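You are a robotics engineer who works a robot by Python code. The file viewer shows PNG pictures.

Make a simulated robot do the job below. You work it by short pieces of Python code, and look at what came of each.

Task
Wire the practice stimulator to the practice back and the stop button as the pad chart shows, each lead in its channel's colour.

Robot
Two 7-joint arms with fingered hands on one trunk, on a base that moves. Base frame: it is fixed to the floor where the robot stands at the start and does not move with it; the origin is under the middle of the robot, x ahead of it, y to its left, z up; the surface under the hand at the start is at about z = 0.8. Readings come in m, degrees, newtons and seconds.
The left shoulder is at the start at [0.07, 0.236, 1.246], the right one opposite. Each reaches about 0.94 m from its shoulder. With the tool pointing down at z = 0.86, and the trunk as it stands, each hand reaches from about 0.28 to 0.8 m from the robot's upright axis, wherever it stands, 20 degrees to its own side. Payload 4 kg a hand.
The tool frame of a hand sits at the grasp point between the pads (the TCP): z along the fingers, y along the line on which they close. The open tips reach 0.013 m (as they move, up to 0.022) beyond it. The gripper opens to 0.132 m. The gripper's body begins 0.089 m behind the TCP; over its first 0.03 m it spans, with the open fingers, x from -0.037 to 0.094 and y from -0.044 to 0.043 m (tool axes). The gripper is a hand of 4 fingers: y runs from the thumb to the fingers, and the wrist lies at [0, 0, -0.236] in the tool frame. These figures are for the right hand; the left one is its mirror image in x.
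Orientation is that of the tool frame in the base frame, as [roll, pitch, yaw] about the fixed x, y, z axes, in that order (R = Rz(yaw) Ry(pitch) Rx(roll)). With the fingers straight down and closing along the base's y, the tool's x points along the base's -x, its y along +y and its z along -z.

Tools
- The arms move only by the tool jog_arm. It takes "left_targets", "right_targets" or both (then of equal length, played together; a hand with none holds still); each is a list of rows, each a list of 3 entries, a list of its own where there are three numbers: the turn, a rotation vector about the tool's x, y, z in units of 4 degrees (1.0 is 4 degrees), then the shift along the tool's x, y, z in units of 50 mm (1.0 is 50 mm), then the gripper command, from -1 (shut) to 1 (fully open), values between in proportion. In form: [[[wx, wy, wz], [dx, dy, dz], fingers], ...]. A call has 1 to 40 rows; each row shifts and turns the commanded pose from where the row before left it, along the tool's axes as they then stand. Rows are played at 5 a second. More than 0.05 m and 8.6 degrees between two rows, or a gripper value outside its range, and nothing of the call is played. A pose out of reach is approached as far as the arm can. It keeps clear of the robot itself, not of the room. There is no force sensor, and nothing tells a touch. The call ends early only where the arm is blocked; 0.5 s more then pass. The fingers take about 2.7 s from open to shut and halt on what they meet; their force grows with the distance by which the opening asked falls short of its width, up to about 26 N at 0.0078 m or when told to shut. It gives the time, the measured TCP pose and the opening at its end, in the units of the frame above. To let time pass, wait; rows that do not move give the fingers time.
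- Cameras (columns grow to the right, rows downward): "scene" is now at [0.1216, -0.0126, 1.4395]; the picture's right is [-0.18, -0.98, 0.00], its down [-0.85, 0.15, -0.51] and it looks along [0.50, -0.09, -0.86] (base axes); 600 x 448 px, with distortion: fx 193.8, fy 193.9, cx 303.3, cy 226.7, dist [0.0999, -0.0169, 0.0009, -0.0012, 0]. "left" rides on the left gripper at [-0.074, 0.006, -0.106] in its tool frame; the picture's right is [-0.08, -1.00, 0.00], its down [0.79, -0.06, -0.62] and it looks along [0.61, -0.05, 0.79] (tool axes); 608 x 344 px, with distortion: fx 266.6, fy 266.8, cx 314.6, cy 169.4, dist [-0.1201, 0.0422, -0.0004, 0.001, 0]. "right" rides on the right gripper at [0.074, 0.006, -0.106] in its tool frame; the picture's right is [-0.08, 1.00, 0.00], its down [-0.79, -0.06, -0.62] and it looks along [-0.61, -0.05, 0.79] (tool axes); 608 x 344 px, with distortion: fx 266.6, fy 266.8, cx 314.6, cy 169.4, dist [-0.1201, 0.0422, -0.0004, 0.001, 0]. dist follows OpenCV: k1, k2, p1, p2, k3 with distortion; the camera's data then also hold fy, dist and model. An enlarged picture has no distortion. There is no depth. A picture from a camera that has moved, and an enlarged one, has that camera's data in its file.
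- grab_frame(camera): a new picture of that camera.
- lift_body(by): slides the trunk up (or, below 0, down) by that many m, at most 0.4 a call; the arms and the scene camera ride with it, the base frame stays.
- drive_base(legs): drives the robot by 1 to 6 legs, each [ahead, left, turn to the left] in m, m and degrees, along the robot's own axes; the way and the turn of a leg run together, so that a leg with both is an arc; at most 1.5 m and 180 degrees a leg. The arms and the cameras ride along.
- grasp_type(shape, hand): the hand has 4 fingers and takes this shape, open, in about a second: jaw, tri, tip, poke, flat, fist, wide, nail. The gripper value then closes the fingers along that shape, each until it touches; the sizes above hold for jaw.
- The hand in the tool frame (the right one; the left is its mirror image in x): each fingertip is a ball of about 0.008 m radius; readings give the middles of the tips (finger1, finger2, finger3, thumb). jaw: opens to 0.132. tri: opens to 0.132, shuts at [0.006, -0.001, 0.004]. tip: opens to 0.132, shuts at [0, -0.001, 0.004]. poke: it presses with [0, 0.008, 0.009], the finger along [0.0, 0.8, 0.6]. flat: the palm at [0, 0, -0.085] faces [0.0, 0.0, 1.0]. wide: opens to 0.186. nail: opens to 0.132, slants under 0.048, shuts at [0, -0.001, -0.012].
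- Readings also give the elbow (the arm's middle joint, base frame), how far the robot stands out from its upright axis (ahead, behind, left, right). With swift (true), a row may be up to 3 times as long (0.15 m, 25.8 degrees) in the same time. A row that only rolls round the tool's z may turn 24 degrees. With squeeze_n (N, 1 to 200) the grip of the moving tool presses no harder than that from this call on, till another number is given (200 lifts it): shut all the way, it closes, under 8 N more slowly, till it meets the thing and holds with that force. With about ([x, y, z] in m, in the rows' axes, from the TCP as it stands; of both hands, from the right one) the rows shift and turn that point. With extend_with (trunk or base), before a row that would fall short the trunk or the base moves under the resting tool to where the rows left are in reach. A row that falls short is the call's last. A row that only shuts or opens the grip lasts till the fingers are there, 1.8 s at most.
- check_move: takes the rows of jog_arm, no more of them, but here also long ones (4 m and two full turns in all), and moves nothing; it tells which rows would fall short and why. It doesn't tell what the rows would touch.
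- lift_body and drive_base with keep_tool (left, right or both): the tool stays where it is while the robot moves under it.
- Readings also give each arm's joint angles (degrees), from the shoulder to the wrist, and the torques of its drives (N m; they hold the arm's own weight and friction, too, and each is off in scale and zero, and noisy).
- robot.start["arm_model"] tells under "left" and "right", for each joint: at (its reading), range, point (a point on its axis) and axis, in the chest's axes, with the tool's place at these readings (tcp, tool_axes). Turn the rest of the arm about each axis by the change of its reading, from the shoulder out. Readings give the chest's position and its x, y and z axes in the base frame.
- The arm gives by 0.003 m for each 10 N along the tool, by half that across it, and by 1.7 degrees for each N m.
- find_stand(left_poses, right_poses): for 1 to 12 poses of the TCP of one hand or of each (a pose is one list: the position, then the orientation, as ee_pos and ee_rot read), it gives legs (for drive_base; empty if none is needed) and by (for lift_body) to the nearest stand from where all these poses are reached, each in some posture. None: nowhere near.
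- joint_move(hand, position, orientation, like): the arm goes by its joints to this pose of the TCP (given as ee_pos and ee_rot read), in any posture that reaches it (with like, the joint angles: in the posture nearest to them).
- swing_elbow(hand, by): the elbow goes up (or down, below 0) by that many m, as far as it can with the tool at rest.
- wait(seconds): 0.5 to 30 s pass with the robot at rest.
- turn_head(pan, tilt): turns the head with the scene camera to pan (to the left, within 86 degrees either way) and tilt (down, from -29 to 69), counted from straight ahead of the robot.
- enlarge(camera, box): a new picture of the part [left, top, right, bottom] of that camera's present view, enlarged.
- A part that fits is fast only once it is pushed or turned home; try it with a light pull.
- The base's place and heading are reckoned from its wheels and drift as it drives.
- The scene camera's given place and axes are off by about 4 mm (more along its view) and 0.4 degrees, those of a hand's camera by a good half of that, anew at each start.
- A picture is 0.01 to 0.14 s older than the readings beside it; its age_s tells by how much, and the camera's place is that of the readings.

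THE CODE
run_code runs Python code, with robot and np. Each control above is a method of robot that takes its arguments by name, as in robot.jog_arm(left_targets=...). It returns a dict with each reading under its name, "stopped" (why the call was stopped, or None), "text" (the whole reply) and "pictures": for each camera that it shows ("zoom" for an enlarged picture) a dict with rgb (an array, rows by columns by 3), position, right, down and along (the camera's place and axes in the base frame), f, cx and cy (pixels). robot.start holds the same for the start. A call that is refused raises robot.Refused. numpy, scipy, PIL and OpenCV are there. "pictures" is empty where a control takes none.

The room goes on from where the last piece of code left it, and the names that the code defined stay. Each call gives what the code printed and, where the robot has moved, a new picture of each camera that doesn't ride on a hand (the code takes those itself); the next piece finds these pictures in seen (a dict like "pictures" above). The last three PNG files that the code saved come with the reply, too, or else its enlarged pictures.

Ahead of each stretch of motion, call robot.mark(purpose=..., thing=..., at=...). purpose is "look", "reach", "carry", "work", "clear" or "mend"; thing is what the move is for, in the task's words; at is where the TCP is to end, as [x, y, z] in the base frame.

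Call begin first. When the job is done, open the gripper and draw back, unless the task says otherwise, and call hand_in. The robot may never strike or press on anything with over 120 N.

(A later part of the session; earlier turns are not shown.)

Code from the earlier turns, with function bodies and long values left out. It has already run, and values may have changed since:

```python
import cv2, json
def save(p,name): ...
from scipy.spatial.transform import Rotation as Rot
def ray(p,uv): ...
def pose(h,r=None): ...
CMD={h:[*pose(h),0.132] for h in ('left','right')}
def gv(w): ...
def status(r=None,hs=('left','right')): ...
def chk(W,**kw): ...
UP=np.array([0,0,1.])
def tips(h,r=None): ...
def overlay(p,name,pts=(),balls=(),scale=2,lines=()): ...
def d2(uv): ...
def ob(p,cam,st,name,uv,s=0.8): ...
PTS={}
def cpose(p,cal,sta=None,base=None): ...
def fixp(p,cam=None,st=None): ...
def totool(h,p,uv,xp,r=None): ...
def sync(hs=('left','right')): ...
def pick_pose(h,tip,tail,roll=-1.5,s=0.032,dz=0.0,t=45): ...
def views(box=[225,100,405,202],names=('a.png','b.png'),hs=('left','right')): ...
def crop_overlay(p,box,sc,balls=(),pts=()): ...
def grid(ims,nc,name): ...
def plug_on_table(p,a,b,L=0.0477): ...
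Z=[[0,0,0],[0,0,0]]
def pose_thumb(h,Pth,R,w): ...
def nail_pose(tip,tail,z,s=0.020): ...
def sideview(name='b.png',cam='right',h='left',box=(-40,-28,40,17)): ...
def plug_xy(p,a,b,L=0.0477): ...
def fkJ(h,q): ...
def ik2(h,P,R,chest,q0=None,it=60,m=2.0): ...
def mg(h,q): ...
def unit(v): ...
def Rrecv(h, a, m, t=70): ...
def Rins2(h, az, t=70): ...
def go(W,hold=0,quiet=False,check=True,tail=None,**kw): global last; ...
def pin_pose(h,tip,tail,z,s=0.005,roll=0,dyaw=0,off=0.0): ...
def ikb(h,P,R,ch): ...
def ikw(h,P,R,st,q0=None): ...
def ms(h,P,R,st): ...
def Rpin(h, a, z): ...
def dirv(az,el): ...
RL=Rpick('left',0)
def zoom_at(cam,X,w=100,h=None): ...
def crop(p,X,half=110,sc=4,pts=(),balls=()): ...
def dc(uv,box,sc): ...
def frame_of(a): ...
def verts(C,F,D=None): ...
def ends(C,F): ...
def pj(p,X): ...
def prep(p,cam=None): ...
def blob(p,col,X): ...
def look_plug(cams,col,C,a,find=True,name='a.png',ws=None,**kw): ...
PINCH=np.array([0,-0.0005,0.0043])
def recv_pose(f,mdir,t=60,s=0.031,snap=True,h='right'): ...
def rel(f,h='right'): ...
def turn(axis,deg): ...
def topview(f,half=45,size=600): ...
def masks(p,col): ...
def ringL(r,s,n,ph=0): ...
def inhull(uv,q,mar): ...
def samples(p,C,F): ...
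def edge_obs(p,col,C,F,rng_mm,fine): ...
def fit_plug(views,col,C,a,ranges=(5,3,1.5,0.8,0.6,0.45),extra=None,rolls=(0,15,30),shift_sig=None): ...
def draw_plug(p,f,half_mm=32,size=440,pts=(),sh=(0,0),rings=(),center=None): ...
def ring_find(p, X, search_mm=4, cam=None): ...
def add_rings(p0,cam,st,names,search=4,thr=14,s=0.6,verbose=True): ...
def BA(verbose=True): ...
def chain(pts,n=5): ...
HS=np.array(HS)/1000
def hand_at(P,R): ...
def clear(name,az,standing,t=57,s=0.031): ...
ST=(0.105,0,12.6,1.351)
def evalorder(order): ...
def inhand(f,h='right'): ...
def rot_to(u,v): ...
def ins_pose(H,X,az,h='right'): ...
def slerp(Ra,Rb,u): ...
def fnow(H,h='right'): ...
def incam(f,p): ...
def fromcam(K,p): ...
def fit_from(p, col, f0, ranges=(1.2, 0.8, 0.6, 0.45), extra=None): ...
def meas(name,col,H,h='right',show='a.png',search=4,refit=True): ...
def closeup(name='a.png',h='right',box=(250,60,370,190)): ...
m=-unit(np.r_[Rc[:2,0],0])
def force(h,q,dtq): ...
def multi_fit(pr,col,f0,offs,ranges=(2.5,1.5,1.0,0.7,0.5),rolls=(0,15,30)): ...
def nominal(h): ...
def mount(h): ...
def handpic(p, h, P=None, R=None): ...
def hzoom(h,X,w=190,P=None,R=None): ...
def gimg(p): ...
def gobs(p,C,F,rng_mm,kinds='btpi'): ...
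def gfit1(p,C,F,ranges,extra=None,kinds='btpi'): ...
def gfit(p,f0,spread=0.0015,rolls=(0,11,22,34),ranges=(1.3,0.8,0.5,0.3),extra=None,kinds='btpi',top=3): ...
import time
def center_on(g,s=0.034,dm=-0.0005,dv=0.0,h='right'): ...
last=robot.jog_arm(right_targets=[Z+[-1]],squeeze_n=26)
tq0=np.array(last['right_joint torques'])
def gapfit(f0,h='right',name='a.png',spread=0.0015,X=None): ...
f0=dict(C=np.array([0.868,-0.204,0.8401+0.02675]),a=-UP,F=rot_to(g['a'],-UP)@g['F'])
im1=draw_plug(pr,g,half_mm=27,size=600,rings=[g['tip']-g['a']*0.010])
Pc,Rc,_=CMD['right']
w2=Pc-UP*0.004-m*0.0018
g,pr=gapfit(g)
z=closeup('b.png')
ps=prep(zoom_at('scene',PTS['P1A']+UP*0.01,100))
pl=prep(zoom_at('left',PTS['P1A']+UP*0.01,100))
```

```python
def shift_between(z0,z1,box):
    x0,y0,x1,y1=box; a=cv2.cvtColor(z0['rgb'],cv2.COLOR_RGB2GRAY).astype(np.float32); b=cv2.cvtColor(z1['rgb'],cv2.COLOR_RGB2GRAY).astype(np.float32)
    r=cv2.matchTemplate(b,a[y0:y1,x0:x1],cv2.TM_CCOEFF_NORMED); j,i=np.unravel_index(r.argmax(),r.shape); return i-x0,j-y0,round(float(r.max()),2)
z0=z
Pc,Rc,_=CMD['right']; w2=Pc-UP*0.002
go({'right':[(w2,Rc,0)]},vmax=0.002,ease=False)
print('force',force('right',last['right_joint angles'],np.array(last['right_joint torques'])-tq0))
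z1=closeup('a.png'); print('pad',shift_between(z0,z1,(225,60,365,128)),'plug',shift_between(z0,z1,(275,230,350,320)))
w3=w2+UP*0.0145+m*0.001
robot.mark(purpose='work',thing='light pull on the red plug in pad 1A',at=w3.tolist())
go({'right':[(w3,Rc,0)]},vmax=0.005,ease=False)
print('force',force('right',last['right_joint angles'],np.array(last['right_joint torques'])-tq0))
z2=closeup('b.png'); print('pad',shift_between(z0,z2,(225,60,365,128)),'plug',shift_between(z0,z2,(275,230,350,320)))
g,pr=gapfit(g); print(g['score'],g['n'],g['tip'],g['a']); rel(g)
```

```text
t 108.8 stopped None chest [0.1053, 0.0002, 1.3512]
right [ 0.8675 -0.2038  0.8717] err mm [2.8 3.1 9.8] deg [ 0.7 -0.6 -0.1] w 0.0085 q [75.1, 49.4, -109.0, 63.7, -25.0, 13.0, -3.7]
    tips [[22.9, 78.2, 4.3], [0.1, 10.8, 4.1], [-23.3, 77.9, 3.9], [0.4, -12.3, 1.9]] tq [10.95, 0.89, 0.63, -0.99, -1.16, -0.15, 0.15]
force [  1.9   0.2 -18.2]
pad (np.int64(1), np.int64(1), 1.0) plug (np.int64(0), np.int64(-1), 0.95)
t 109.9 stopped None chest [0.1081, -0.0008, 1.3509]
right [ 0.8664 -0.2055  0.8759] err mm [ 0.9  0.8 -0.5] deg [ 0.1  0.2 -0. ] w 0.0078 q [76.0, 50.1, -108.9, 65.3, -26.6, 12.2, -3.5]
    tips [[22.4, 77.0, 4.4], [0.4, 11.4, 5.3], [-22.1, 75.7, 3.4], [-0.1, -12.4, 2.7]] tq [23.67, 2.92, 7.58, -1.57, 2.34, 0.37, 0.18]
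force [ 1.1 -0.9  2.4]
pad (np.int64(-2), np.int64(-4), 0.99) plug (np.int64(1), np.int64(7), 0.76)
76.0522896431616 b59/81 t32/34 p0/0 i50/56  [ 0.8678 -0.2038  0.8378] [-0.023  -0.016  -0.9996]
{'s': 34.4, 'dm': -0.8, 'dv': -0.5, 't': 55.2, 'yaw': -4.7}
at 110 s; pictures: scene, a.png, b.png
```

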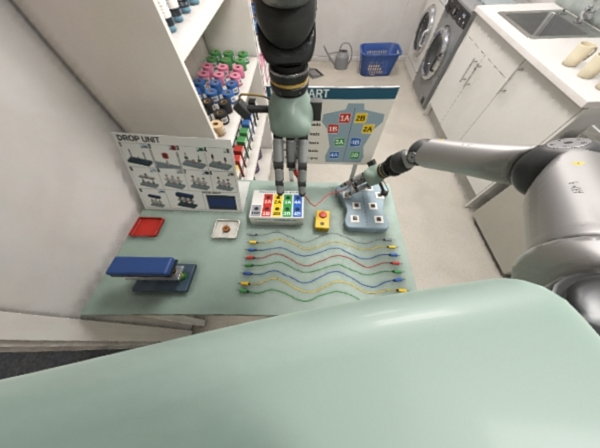

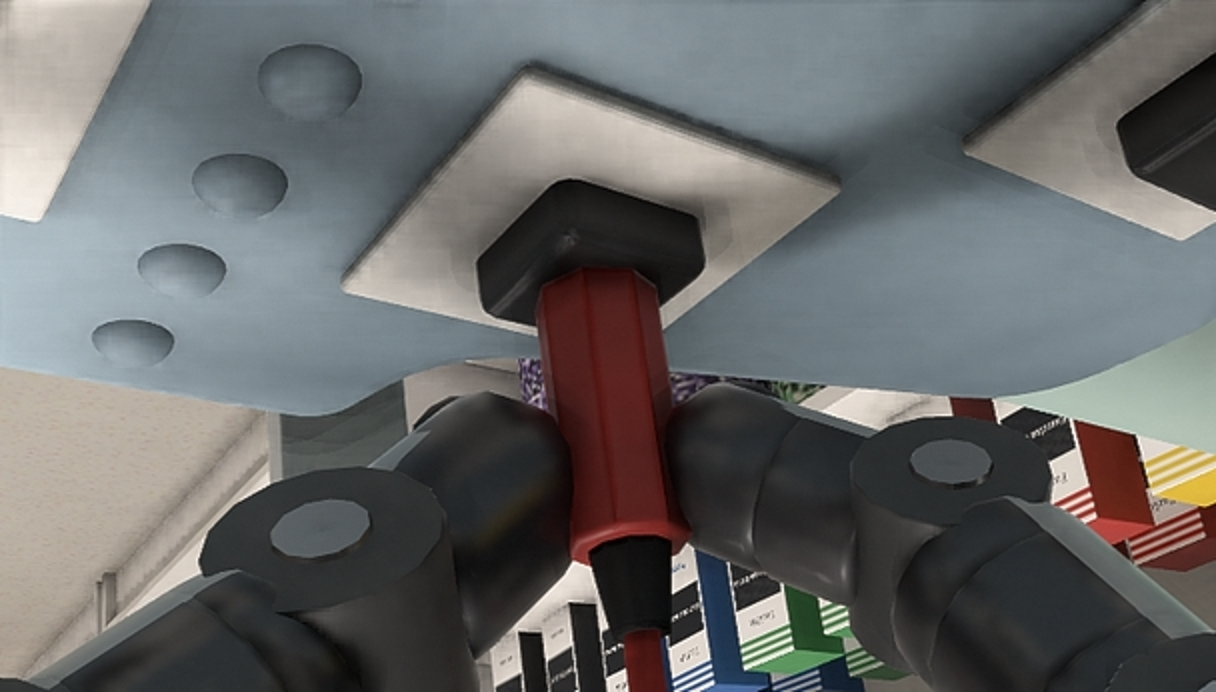

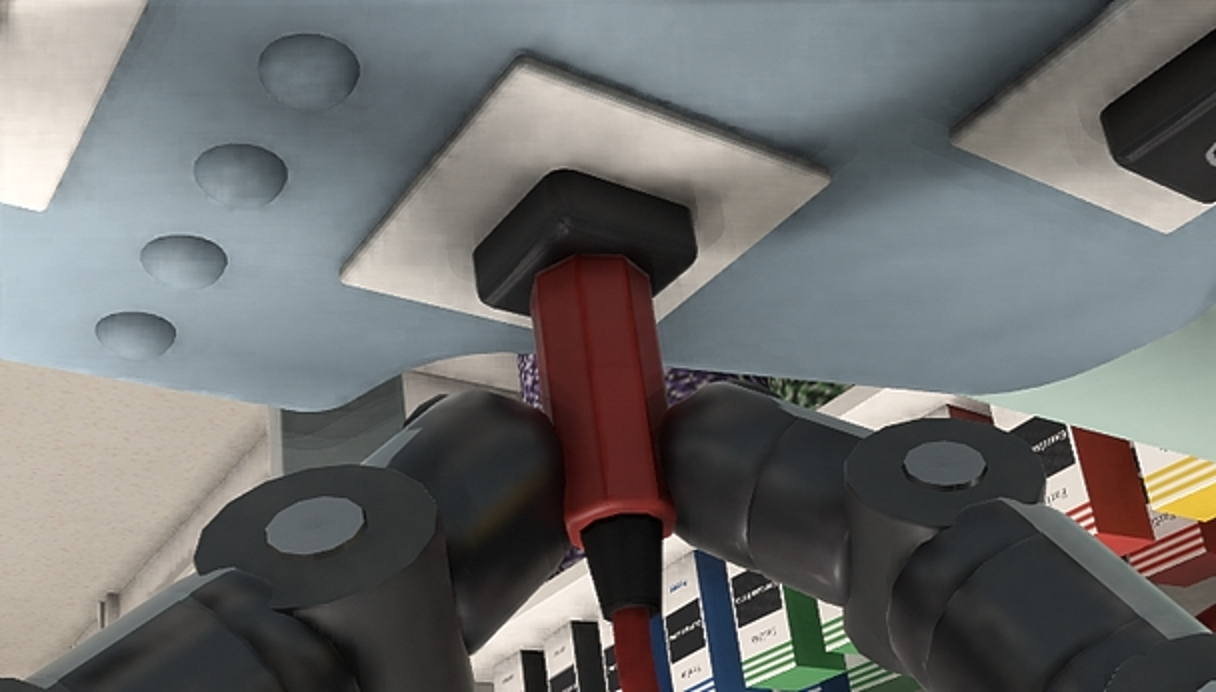

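```python
PL,RLn=pose('left')
pin=PL+RLn@np.array([0,-0.001,-0.002])
a0=dirv(90,70)
f0=dict(C=pin-a0*0.024,a=a0)
pl=hzoom('left',f0['C'],130); ps=prep(zoom_at('scene',f0['C'],100))
fm=fit_plug([pl,ps],'red',f0['C'],a0,shift_sig=[0,0.001]); print(fm['C'],fm['a'],fm['n'],fm['rms'],fm['sh'])
g1=gfit(pl,fm,spread=0.001); print(g1['C'],g1['a'],g1['n'],g1['score'],RLn.T@(g1['tip']-PL))
grid([draw_plug(pl,g1,size=500),draw_plug(ps,g1,size=500)],2,'a.png'); save(pl,'b.png'); save(ps,'c.png')
```

```text
[0.5807 0.0489 1.2022] [-0.0263  0.3264  0.9449] ['b49t0p0i0', 'b26t7p0i0'] [1.01, 0.9] [[ 0.     -0.    ]
 [ 7.7447 14.9607]]
[0.5806 0.0506 1.2078] [-0.0163  0.2461  0.9691] b64/72 t0/0 p4/5 i0/4  49.621963835142694 [-0.0047 -0.0016 -0.005 ]
at 110 s; pictures: a.png, b.png, c.png
```

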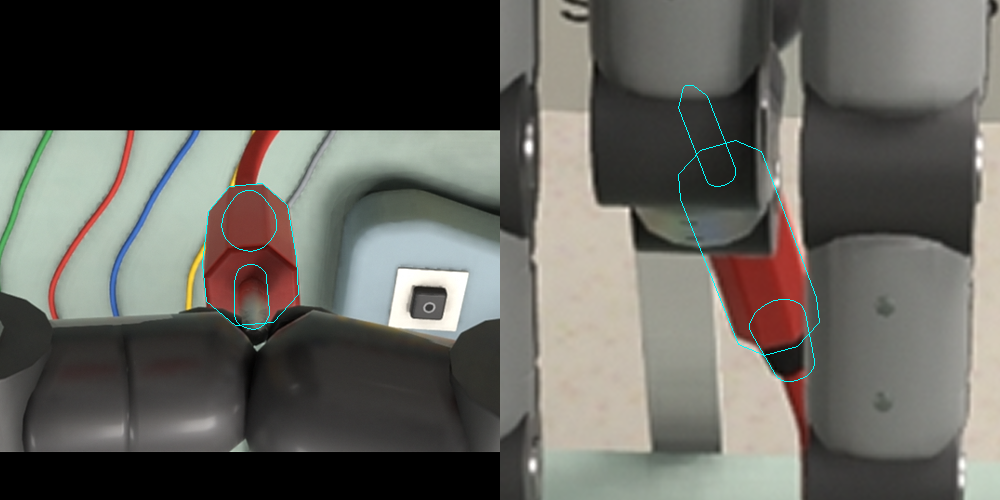

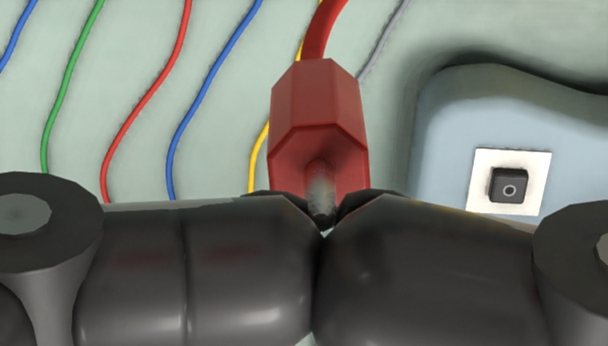

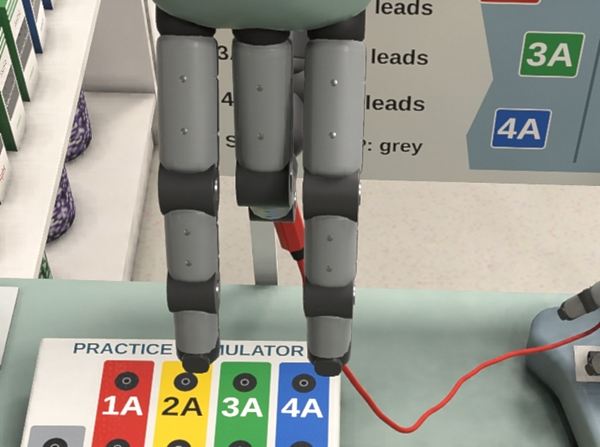

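```python
HSL=HS.copy(); HSL[:,0]*=-1
def hands_gap(Pr,Rr,Pl,Rl):
    A,ra=hand_at(Pr,Rr); B=Pl+HSL[:,:3]@Rl.T; k=np.abs(HSL[:,1])<0.03; B=B+np.outer(k&(HSL[:,2]>-0.03),Rl@np.array([0,0,-0.014])); rb=HSL[:,3]
    D=np.linalg.norm(A[:,None]-B[None],axis=2)-ra[:,None]-rb[None]; i,j=np.unravel_index(D.argmin(),D.shape); return round(D.min()*1000),(HS[i,:3]*1000).round().tolist(),(HSL[j,:3]*1000).round().tolist()
def path_margin(h,wps,q0,n=8):
    q=np.array(q0,float); worst=99; qs=[]
    for (Pa,Ra),(Pb,Rb) in zip(wps[:-1],wps[1:]):
        for u in np.arange(1,n+1)/n:
            q,e=ikw(h,Pa+(Pb-Pa)*u,slerp(Ra,Rb,u),ST,q); worst=min(worst,mg(h,q) if e<1 else -e)
        qs.append(q.round().astype(int).tolist())
    return round(worst),qs
HL=inhand(g1,'left')
def recv_from(tip,a,phi,t=55,s=0.034,dm=-0.0005):
    m=dirv(phi,0); m=unit(m-a*(m@a)); R=Rrecv('right',a,m,t); return tip-a*s+m*dm-R@PINCH,R,m
qR=np.array(last['right_joint angles']); Pc,Rc,_=CMD['right']
PJ,RJ=ins_pose(inhand(g),PTS['J1A']+UP*0.01,50)
for PLx in ([0.58,0.05,1.23],[0.65,0.05,1.23],[0.65,0.05,1.15],[0.70,0.08,1.2],[0.66,0.0,1.2]):
  for phi in (45,70,90):
    tip=np.array(PLx)+RL@HL['tip']; a=RL@HL['a']; Pr,Rr,m_=recv_from(tip,a,phi)
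    Rm=Rrecv('right',dirv(phi+90,0),dirv(phi,0),55); Pm=(Pc+Pr)/2+[-0.03,-0.03,0.03]; Pm2=(PJ+Pr)/2+[0,-0.06,0.03]
    w,qs=path_margin('right',[(Pc,Rc),(Pm,Rm),(Pr,Rr),(Pm2,Rm),(PJ,RJ)],qR,5)
    print(PLx,phi,w,qs[1],qs[3],hands_gap(Pr,Rr,np.array(PLx),RL)[0],ms('left',PLx,RL,ST))
```

```text
[0.58, 0.05, 1.23] 45 29 [-14, 11, -12, 115, -19, 39, 89] [64, 14, -81, 66, -43, -27, 6] 21  18
[0.58, 0.05, 1.23] 70 8 [-6, 15, -6, 110, -36, 43, 107] [67, 14, -86, 66, -42, -25, 9] 20  18
[0.58, 0.05, 1.23] 90 -110 [3, 20, -8, 102, -46, 51, 120] [69, 14, -89, 67, -41, -24, 12] 20  18
[0.65, 0.05, 1.23] 45 31 [-4, 8, -8, 105, -24, 39, 90] [65, 14, -82, 66, -43, -27, 7] 21  13
[0.65, 0.05, 1.23] 70 -12 [5, 15, -6, 98, -38, 45, 108] [67, 14, -87, 66, -42, -25, 10] 20  13
[0.65, 0.05, 1.23] 90 -134 [15, 21, -12, 88, -46, 56, 120] [69, 14, -90, 67, -41, -23, 13] 20  13
[0.65, 0.05, 1.15] 45 30 [-3, 7, -8, 91, -31, 50, 81] [65, 14, -82, 66, -43, -27, 6] 21  16
[0.65, 0.05, 1.15] 70 -38 [6, 17, -12, 84, -40, 56, 98] [67, 14, -87, 66, -42, -25, 10] 20  16
[0.65, 0.05, 1.15] 90 -153 [19, 24, -24, 74, -45, 68, 109] [69, 14, -90, 67, -41, -23, 12] 20  16
[0.7, 0.08, 1.2] 45 28 [6, 5, -9, 90, -27, 43, 86] [65, 14, -83, 66, -43, -27, 7] 21  10
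[0.7, 0.08, 1.2] 70 -145 [15, 15, -14, 82, -35, 51, 105] [68, 14, -89, 67, -41, -24, 12] 20  10
[0.7, 0.08, 1.2] 90 -346 [27, 21, -24, 71, -42, 64, 116] [68, 14, -89, 67, -41, -24, 12] 20  10
[0.66, 0.0, 1.2] 45 30 [-5, 9, 0, 101, -31, 45, 90] [65, 14, -82, 66, -43, -27, 7] 21   5
[0.66, 0.0, 1.2] 70 -48 [4, 19, -4, 93, -40, 53, 108] [68, 14, -87, 66, -42, -25, 10] 20   5
[0.66, 0.0, 1.2] 90 -253 [15, 27, -13, 82, -48, 65, 117] [68, 14, -88, 67, -41, -24, 11] 20   5
at 110 s; pictures: none, as the robot has not moved
```

```python
def snap_phi(g,phi):
    a=g['a']; m=dirv(phi,0); m=unit(m-a*(m@a)); F=g['F']; ang=np.degrees(np.arctan2(m@F[:,1],m@F[:,0])); an=np.radians(np.round(ang/45)*45); m2=np.cos(an)*F[:,0]+np.sin(an)*F[:,1]
    return np.degrees(np.arctan2(m2[1],m2[0]))
pl=hzoom('left',g1['C'],110); g1=gfit(pl,g1,spread=0.001,rolls=(0,-11,11,22)); print(g1['a'],g1['n'],g1['score']); draw_plug(pl,g1,size=600,half_mm=20).save('a.png')
phi=snap_phi(g1,45); print(phi)
Pr,Rr,m_=recv_from(g1['tip'],g1['a'],phi)
Ppre=Pr-m_*0.022-g1['a']*0.004
Pc,Rc,_=CMD['right']; mp=-unit(np.r_[Rc[:2,0],0])
Rm=Rrecv('right',dirv(45+90,0),dirv(45,0),55)
Pa=Pc-Rc[:,2]*0.065-mp*0.01; Pb=(Pc+Pr)/2-mp*0.09+UP*0.02; Pd=Pr-m_*0.075-UP*0.03
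W={'right':[(Pc-UP*0.001,Rc,0.026),(Pc-UP*0.001-Rc[:,2]*0.003,Rc,0.026),(Pa,Rc,0.026),(Pb,Rm,0.026),(Pd,slerp(Rm,Rr,0.9),0.026),(Ppre,Rr,0.026)]}
chk(W,vmax=0.04); print(Pr,Ppre,hands_gap(Ppre,Rr,PL,RLn),hands_gap(Pr,Rr,PL,RLn))
```

```text
[-0.0092  0.2018  0.9794] b58/69 t0/0 p7/13 i3/7  52.66099956941822
53.389371715536974
31 rows: every row is in reach
right fingertips at the last pose, as now bent (base frame): [[0.617, -0.029, 1.227], [0.577, 0.023, 1.203], [0.64, -0.004, 1.195], [0.557, 0.036, 1.199]]
[0.5794 0.0458 1.199 ] [0.5661 0.0278 1.1985] (25, [0.0, -17.0, 3.0], [-0.0, 14.0, 5.0]) (19, [0.0, 14.0, 5.0], [-0.0, -17.0, 3.0])
at 110 s; pictures: scene, a.png
```

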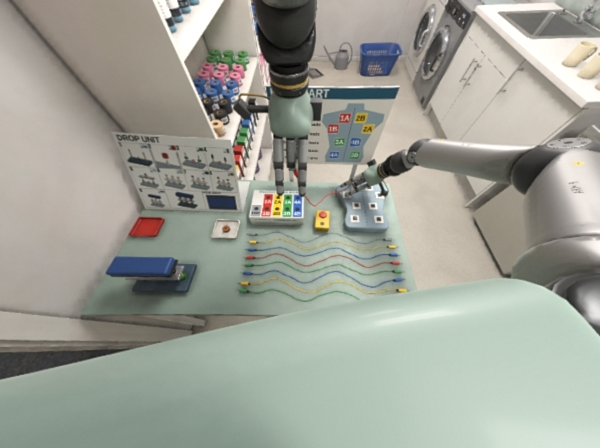

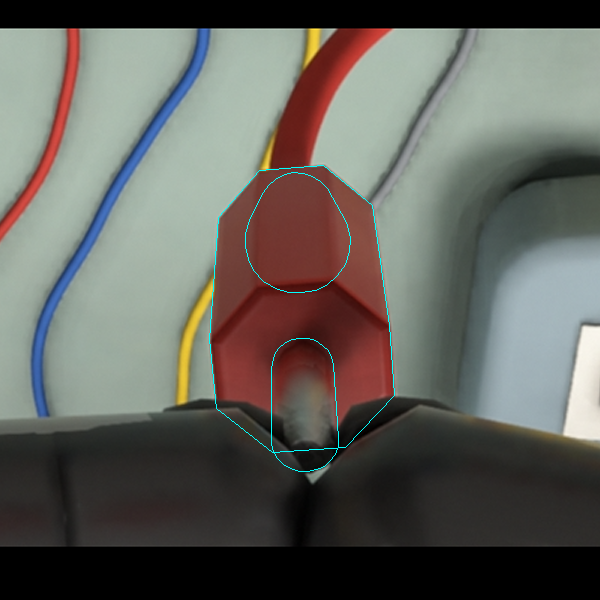

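```python
robot.mark(purpose='clear',thing='red plug in pad 1A',at=Pa.tolist())
go({'right':W['right'][:3]},vmax=0.025,ease=False,quiet=True)
z=hzoom('right',PTS['P1A']+UP*0.015,150); overlay(z,'c.png')
Ppre=Pr-m_*0.028-g1['a']*0.004
robot.mark(purpose='reach',thing='red lead, plug for jack 1A',at=Pr.tolist())
go({'right':W['right'][3:5]+[(Ppre,Rr,0.026)]},vmax=0.04)
overlay(robot.grab_frame(camera='right')['pictures']['right'],'b.png'); overlay(robot.grab_frame(camera='left')['pictures']['left'],'a.png')
```

```text
t 119.4 stopped None chest [0.1063, -0.0, 1.351]
right [0.5633 0.0208 1.1996] err mm [ 0.9 -2.3  0.1] deg [ 0.2 -0.2 -0.2] w 0.0269 q [-11.1, 29.1, -26.7, 117.2, 6.2, 44.2, 107.5]
    tips [[23.7, 97.6, -9.1], [0.5, 21.7, 5.5], [-23.4, 101.5, -11.0], [-0.1, -23.1, 2.5]] tq [6.99, 1.75, 1.69, 5.94, 0.7, 0.95, 0.13]
at 119 s; pictures: scene, c.png, b.png, a.png
```

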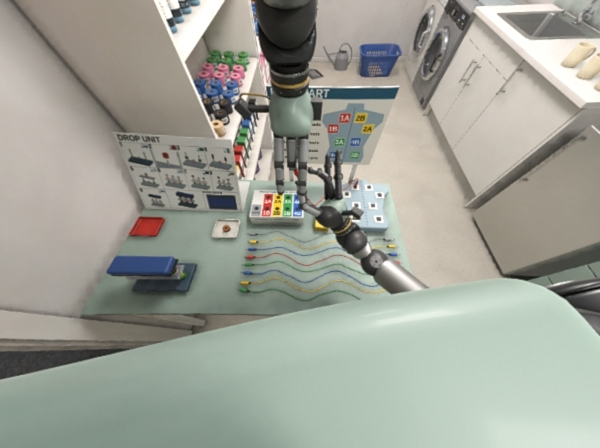

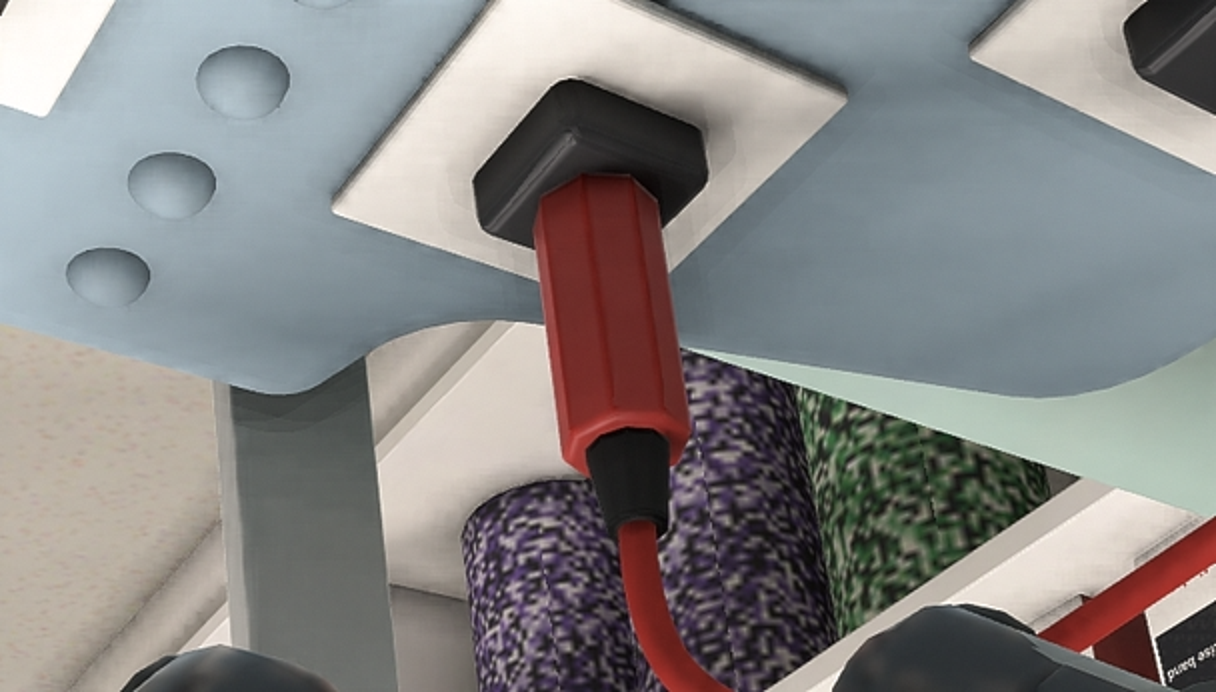

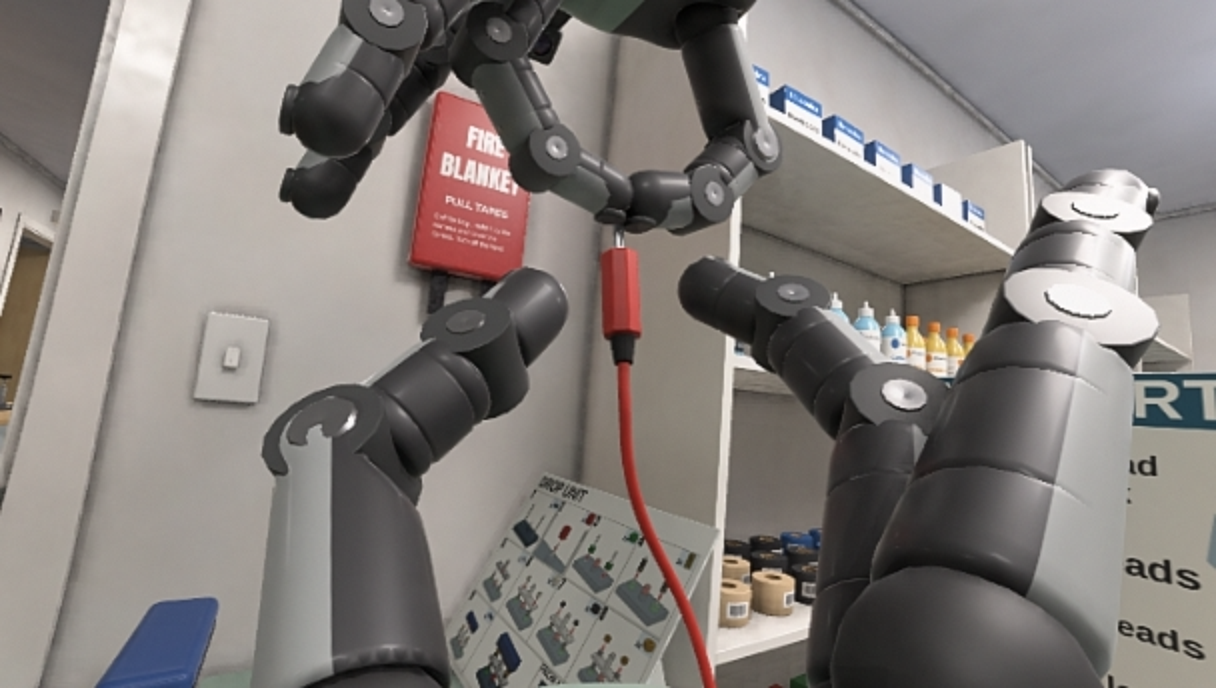

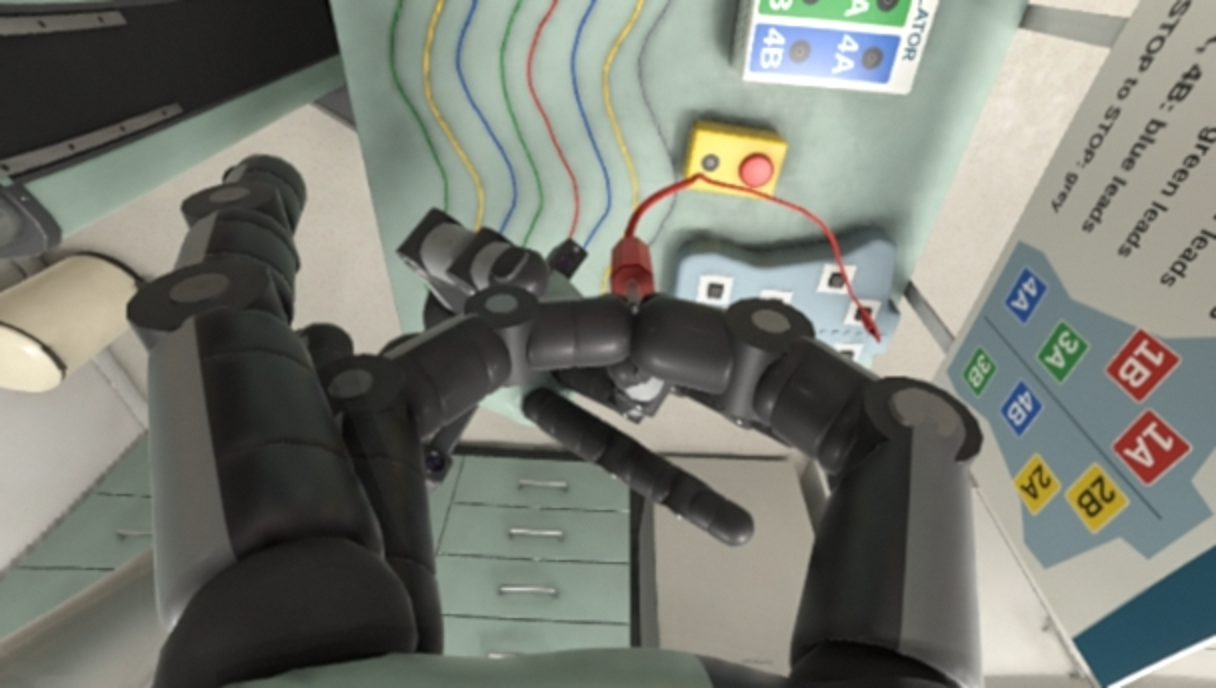

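```python
def find_plug(h,col,f0,w=170,rolls=(0,11,22,34),extra=None,kinds='btpi'):
    p=hzoom(h,f0['C'],w); b=blob(p,col,f0['C']); f0=dict(f0); f0.pop('F',None)
    if b is not None:
        o,d=ray(p,b); f0['C']=o+d*((f0['C']-o)@d)
    return gfit(p,f0,spread=0.001,rolls=rolls,ranges=(2.5,1.5,0.9,0.5,0.3),extra=extra,kinds=kinds),p
g,pr=find_plug('right','red',g1); print(g['score'],g['n'],g['tip'],g['a'],'left cam said',g1['tip'],g1['a']); rel(g)
pl=hzoom('left',g['C'],110)
grid([draw_plug(pr,g,size=600),draw_plug(pl,g,size=600)],2,'a.png'); print(snap_phi(g,50), center_on(g)*1000)
```

```text
124.11366095109736 b95/100 t38/40 p15/44 i42/42  [0.5781 0.0514 1.2363] [-0.0916  0.0709  0.9933] left cam said [0.5804 0.056  1.2353] [-0.0092  0.2018  0.9794]
{'s': 34.1, 'dm': -30.4, 'dv': 1.6, 't': 46.3, 'yaw': 0.8}
50.637422242549455 [16.597  24.8681 -0.0924]
at 119 s; pictures: a.png
```

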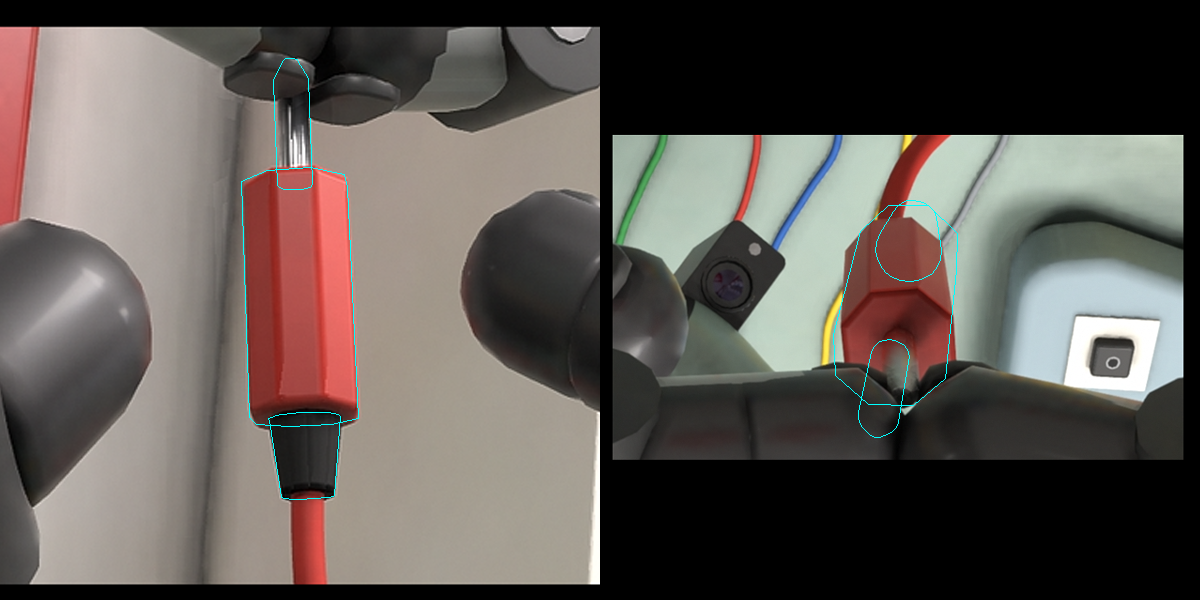

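```python
def mfit1(ps,C,F,ranges,sig,extra=None,kinds=None,sh=None):
    n=len(ps); sh=np.zeros((n,2)) if sh is None else sh.copy(); kinds=kinds or ['btpi']*n
    for rg in ranges:
        O=[gobs(dict(p,cx=p['cx']+s[0],cy=p['cy']+s[1]),C,F,rg,k) for p,s,k in zip(ps,sh,kinds)]
        if len(O[0][0])<8: return None
        w=np.concatenate([o[3] for o in O]); sgs=[max(0.35,rg*o[5]*0.22) for o in O]
        for it in range(4):
            def res(x):
                Fx=F@Rot.from_rotvec(x[3:6]*30).as_matrix()
                return np.concatenate([((pj(p,C+x[:3]+o[0]@Fx.T)+sh[k]+x[6+2*k:8+2*k]*1000*o[5]-o[2])*o[1]).sum(1)/sgs[k] if len(o[0]) else np.zeros(0) for k,(p,o) in enumerate(zip(ps,O))])
            def ex(x): return np.r_[x[:6]/0.004,np.concatenate([(sh[k]/O[k][5]/1000+x[6+2*k:8+2*k])/(sig[k]+1e-6)*2 for k in range(n)]),np.ravel(extra(C+x[:3],F@Rot.from_rotvec(x[3:6]*30).as_matrix())) if extra else []]
            z0=np.zeros(6+2*n); r0=res(z0); e0=ex(z0); E=np.eye(6+2*n)*1e-6
            J=np.stack([(res(e)-r0)/1e-6 for e in E],1); Je=np.stack([(ex(e)-e0)/1e-6 for e in E],1); ww=w/(1+r0**2)
            x=-np.linalg.solve(J.T@(J*ww[:,None])+Je.T@Je,J.T@(ww*r0)+Je.T@e0); C=C+x[:3]; F=F@Rot.from_rotvec(x[3:6]*30).as_matrix()
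            sh=sh+x[6:].reshape(n,2)*1000*np.array([o[5] for o in O])[:,None]
    rs=[((pj(p,C+o[0]@F.T)+sh[k]-o[2])*o[1]).sum(1) if len(o[0]) else np.zeros(0) for k,(p,o) in enumerate(zip(ps,O))]
    sc=sum((o[3]*np.exp(-0.5*(r/0.55)**2)).sum() for o,r in zip(O,rs)); tip,tail=ends(C,F)
    return dict(C=C,F=F,a=F[:,2],tip=tip,tail=tail,score=sc,sh=sh,shmm=[(s/o[5]).round(1).tolist() for s,o in zip(sh,O)],n=[f'{int((np.abs(r)<0.8).sum())}/{len(r)}' for r in rs])
def mfit(ps,f0,sig=(0,0.0012,0.0012),tilts=(0,-7,7),depths=(0,-0.002,0.002),kinds=None,extra=None):
    for p in ps: gimg(p)
    out=[]; v=unit(f0['C']-ps[0]['position']); ax=unit(np.cross(f0['a'],v))
    for tl in tilts:
        for dd in depths:
            g=mfit1(ps,f0['C']+v*dd,turn(ax,tl)@f0['F'],(1.6,1.0,0.6,0.4,0.3),sig,extra,kinds)
            if g: out.append(g)
    return max(out,key=lambda g:g['score'])
def showfit(ps,g,name='a.png',size=550,half=30):
    grid([draw_plug(p,g,size=size,half_mm=half,sh=s) for p,s in zip(ps,g.get('sh',np.zeros((len(ps),2))))],len(ps),name)
t0_=time.time(); g2=mfit([pr,pl],g,tilts=(0,-6,6,-12,12)); print(time.time()-t0_,g2['score'],g2['n'],g2['shmm'],g2['tip'],g2['a']); rel(g2); showfit([pr,pl],g2)
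```

```text
7.296968936920166 155.31998725703463 ['160/217', '61/96'] [[0.0, -0.0], [0.1, -0.6]] [0.5801 0.0542 1.2359] [-0.0025  0.2045  0.9789]
{'s': 38.8, 'dm': -27.9, 'dv': 1.5, 't': 55.6, 'yaw': 0.2}
at 119 s; pictures: a.png
```

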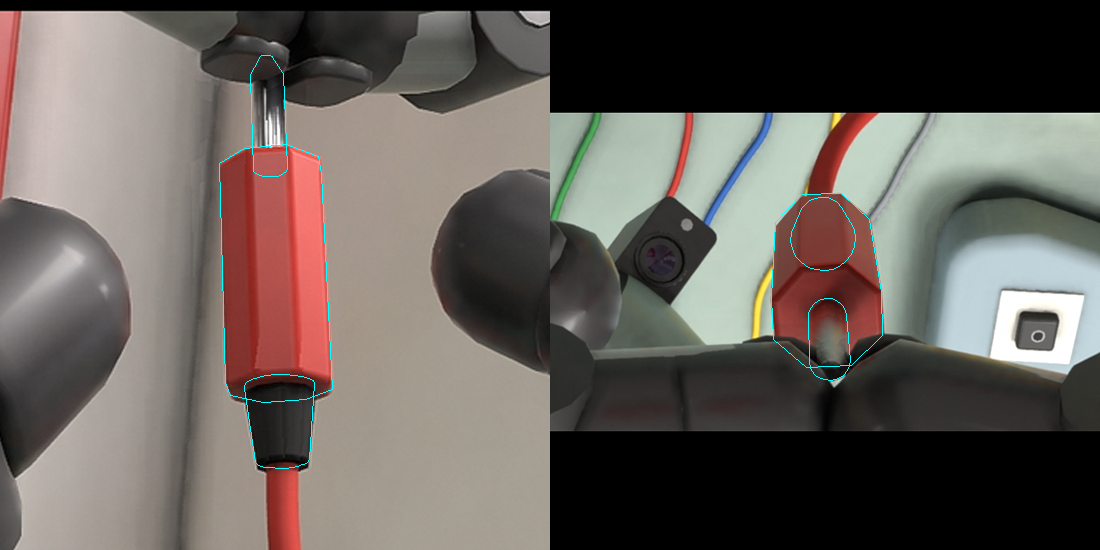

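```python
X,N,Q,w,K,ppm=gobs(pr,g2['C'],g2['F'],0.7); r=((pj(pr,g2['C']+X@g2['F'].T)-Q)*N).sum(1)
for k in 'bt':
    for lo,hi in ((-0.03,-0.0209),(-0.0209,-0.017),(-0.017,-0.0129),(-0.0129,-0.0126),(-0.0126,0),(0,0.0126),(0.0126,0.0129)):
        s_=(K==k)&(X[:,2]>=lo)&(X[:,2]<hi)
        if s_.any(): print(k,lo,hi,s_.sum(),np.round(np.median(r[s_])/ppm,2))
g=g2; d=center_on(g); Pc,Rc,_=CMD['right']
robot.mark(purpose='reach',thing='red lead, plug for jack 1A',at=(Pc+d).tolist())
go({'right':[(Pc+d,Rc,0.020)]},vmax=0.01)
pr=hzoom('right',g['C'],190); pl=hzoom('left',g['C'],110)
g2=mfit([pr,pl],g,tilts=(0,),depths=(0,-0.002,0.002)); print(g2['score'],g2['n'],g2['shmm'],g2['tip'],g2['a']); rel(g2); showfit([pr,pl],g2)
```

```text
b -0.0129 -0.0126 6 -0.4
b -0.0126 0 40 0.02
b 0 0.0126 39 0.0
b 0.0126 0.0129 15 -0.03
t -0.03 -0.0209 7 -0.07
t -0.0209 -0.017 18 -0.02
t -0.017 -0.0129 12 -0.09
t 120.7 stopped None chest [0.1064, 0.0002, 1.351]
right [0.5785 0.046  1.1993] err mm [ 0.6 -0.3 -0.2] deg [ 0.2 -0.2 -0.2] w 0.0197 q [-6.7, 26.0, -28.8, 114.0, 5.0, 42.7, 106.2]
    tips [[23.1, 101.8, -12.3], [0.0, 17.8, 4.8], [-23.1, 99.6, -10.3], [-0.6, -20.1, 2.6]] tq [6.66, 1.75, 1.76, 6.04, 0.72, 0.81, 0.16]
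138.81011986484387 ['145/185', '58/99'] [[-0.0, 0.0], [1.6, -0.8]] [0.5788 0.0541 1.2352] [0.0042 0.2179 0.976 ]
{'s': 33.2, 'dm': 2.2, 'dv': -0.5, 't': 56.5, 'yaw': 0.1}
at 121 s; pictures: scene, a.png
```

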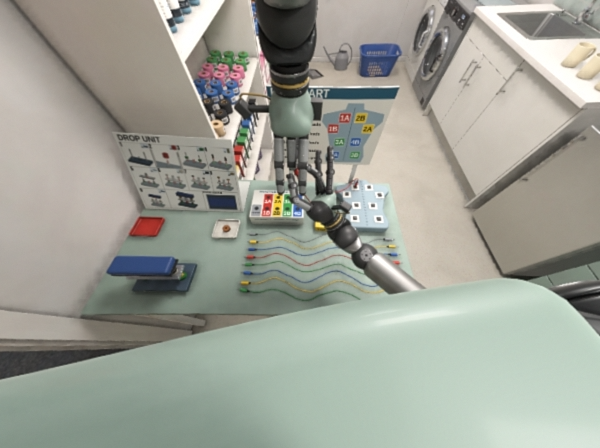

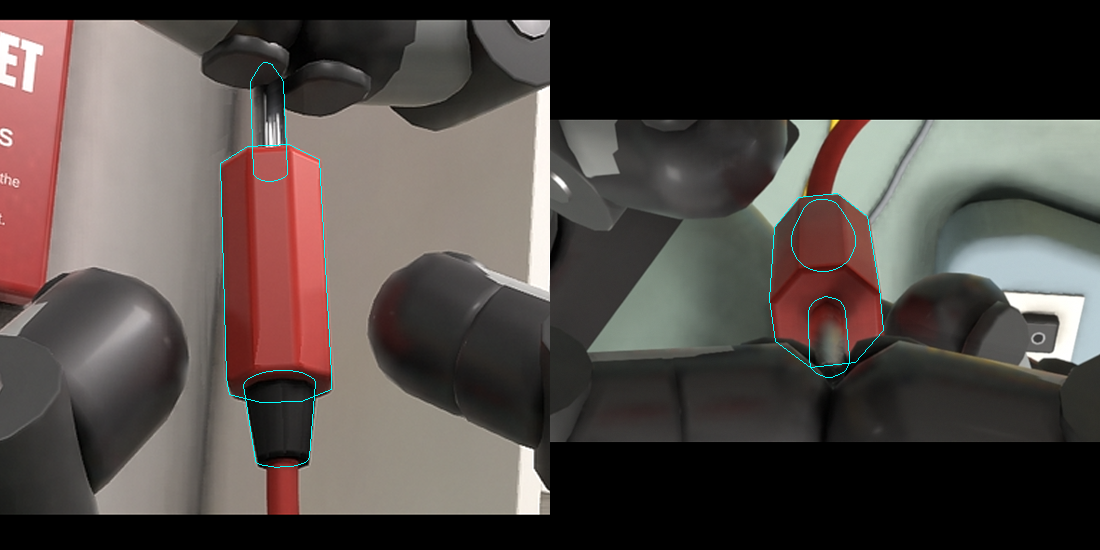

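```python
def fit_dir(p,f0,a,sig=0.02,spread=0.001,rolls=(0,),kinds='btpi'):
    f0=dict(f0); f0['F']=rot_to(f0['F'][:,2],a)@f0['F']; f0['a']=a
    return gfit(p,f0,spread=spread,rolls=rolls,extra=lambda C,F:np.cross(F[:,2],a)/sig,kinds=kinds)
for i in range(2):
    pr=hzoom('right',g2['C'],190)
    for kinds in ('btpi','bti','bi'):
        g3=fit_dir(pr,g2,g2['a'],0.01,kinds=kinds); print(kinds,g3['n'],g3['a'].round(3),end=' '); rel(g3)
def ball_fit(p,X,r):
    ppm=p['f']/((X-p['position'])@p['_R'][:,2])/1000; return pj(p,X)[0],r*1000*ppm
tp=tips('right'); 
overlay(pl,'a.png',pts=[g2['tip']-g2['a']*0.034],balls=[(tp[1],0.008),(tp[3],0.010)]); overlay(pr,'b.png',pts=[g2['tip']-g2['a']*0.034],balls=[(tp[1],0.008),(tp[3],0.010)])
```

```text
btpi b97/100 t31/35 p28/33 i20/23  [-0.005  0.207  0.978] {'s': 32.9, 'dm': 2.5, 'dv': -0.5, 't': 55.7, 'yaw': 0.0}
bti b92/94 t33/35 p0/0 i29/40  [-0.006  0.199  0.98 ] {'s': 33.8, 'dm': 0.9, 'dv': -0.5, 't': 55.3, 'yaw': 0.3}
bi b91/97 t0/0 p0/0 i39/40  [0.    0.209 0.978] {'s': 34.5, 'dm': 0.1, 'dv': -0.4, 't': 56.0, 'yaw': 0.2}
btpi b97/100 t29/35 p25/29 i20/22  [-0.005  0.206  0.979] {'s': 32.9, 'dm': 2.6, 'dv': -0.5, 't': 55.6, 'yaw': 0.0}
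bti b92/94 t33/35 p0/0 i28/40  [-0.006  0.2    0.98 ] {'s': 33.8, 'dm': 0.9, 'dv': -0.5, 't': 55.3, 'yaw': 0.3}
bi b91/97 t0/0 p0/0 i39/40  [0.    0.209 0.978] {'s': 34.5, 'dm': 0.1, 'dv': -0.4, 't': 56.0, 'yaw': 0.2}
at 121 s; pictures: a.png, b.png
```

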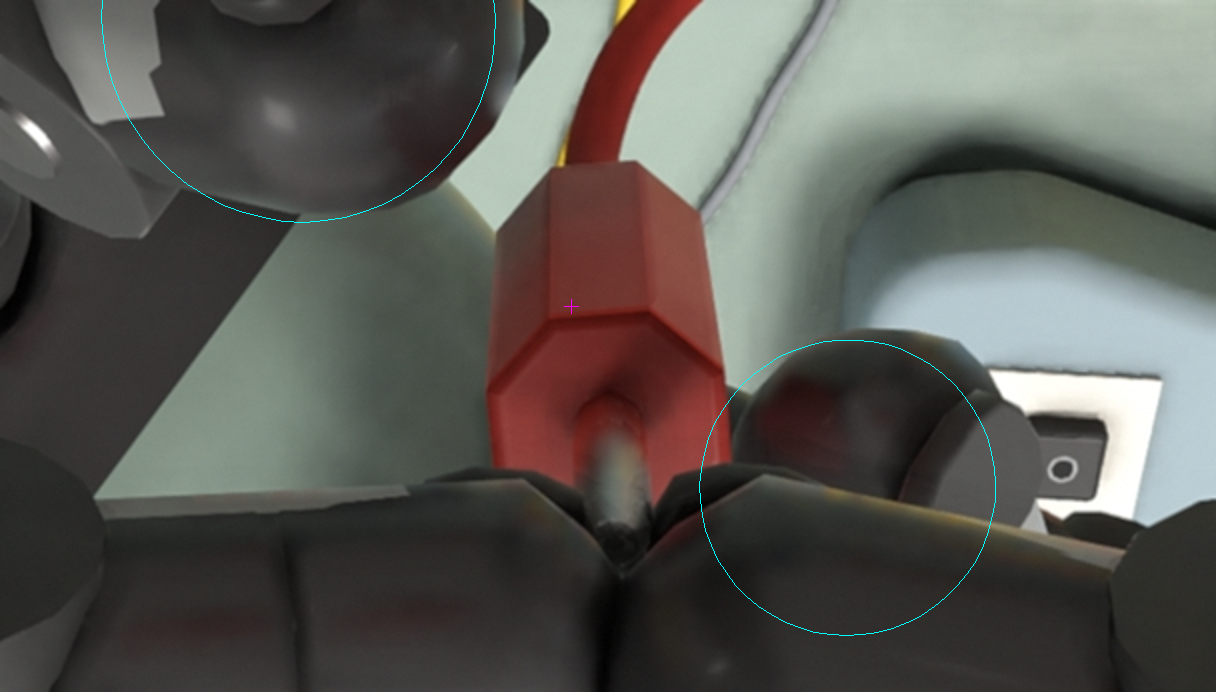

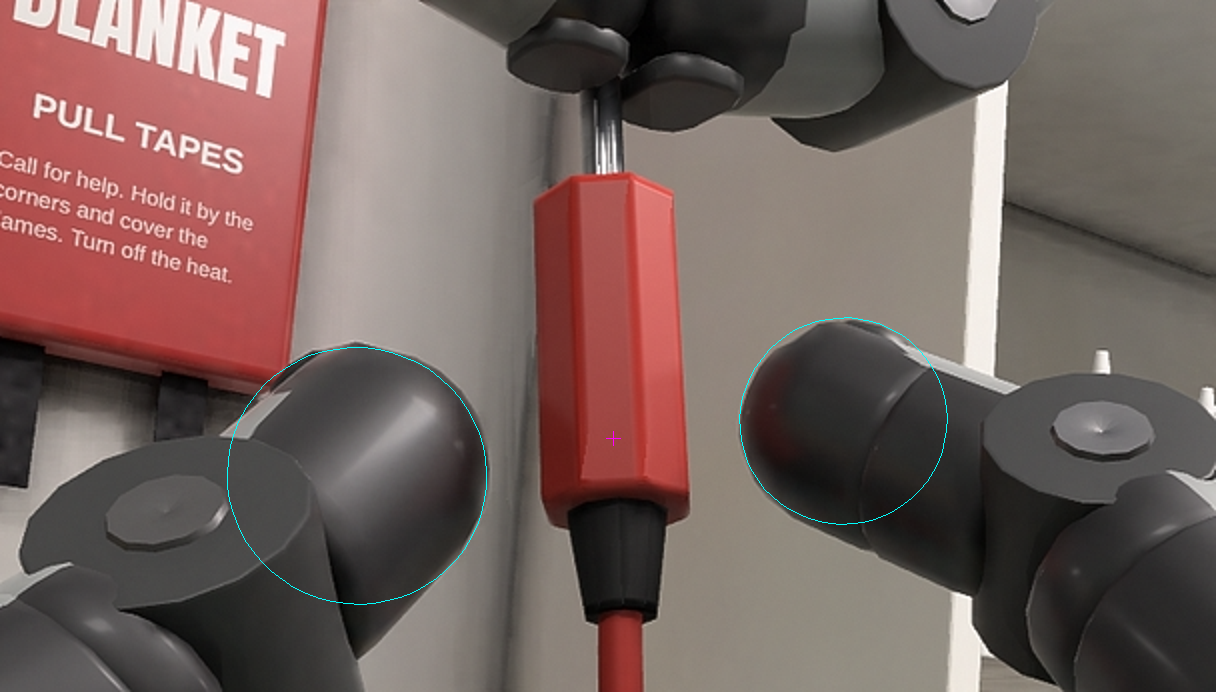

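```python
g=g2; d=center_on(g,0.0342,-0.0006); Pc,Rc,_=CMD['right']; print(d*1000)
go({'right':[(Pc+d,Rc,0.016)]},nmin=1,quiet=True)
last=robot.jog_arm(right_targets=[Z+[-1]],squeeze_n=26); CMD['right'][2]=0; status()
pr=hzoom('right',g['C'],190); pl=hzoom('left',g['C'],110)
g2=mfit([pr,pl],g,tilts=(0,),depths=(0,-0.002,0.002)); print(g2['score'],g2['n'],g2['shmm'],g2['tip'],g2['a']); rel(g2); showfit([pr,pl],g2)
```

```text
[-1.305  -2.7429 -0.4154]
t 122.7 stopped None chest [0.1064, 0.0002, 1.351]
left [0.5781 0.0517 1.2293] err mm [-1.9  1.7 -0.7] deg [ 0.2 -0.2 -0.1] w 0.0 q [137.3, -0.5, -116.1, 93.2, -60.5, 45.5, -8.0]
    tips [[-23.0, 82.2, 1.9], [0.2, 5.5, -10.9], [23.5, 82.4, 1.1], [0.0, -8.8, -12.7]] tq [16.57, 5.74, 5.51, -5.67, -0.08, -0.05, -0.11]
right [0.5785 0.0432 1.1991] err mm [ 1.9 -0.4 -0. ] deg [ 0.2 -0.2 -0.2] w 0.0092 q [-7.1, 26.3, -28.5, 114.3, 5.1, 42.9, 106.4]
    tips [[22.6, 89.2, -0.5], [0.2, 10.1, 4.3], [-23.1, 89.9, -2.0], [-0.8, -11.9, 2.9]] tq [6.54, 1.52, 1.96, 5.66, 0.59, 0.88, 0.05]
53.464008053540574 ['77/127', '34/81'] [[0.0, -0.0], [-0.5, -0.7]] [0.5808 0.0548 1.236 ] [-0.0063  0.1661  0.9861]
{'s': 34.9, 'dm': -3.2, 'dv': 0.6, 't': 53.6, 'yaw': 1.4}
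at 123 s; pictures: scene, a.png
```

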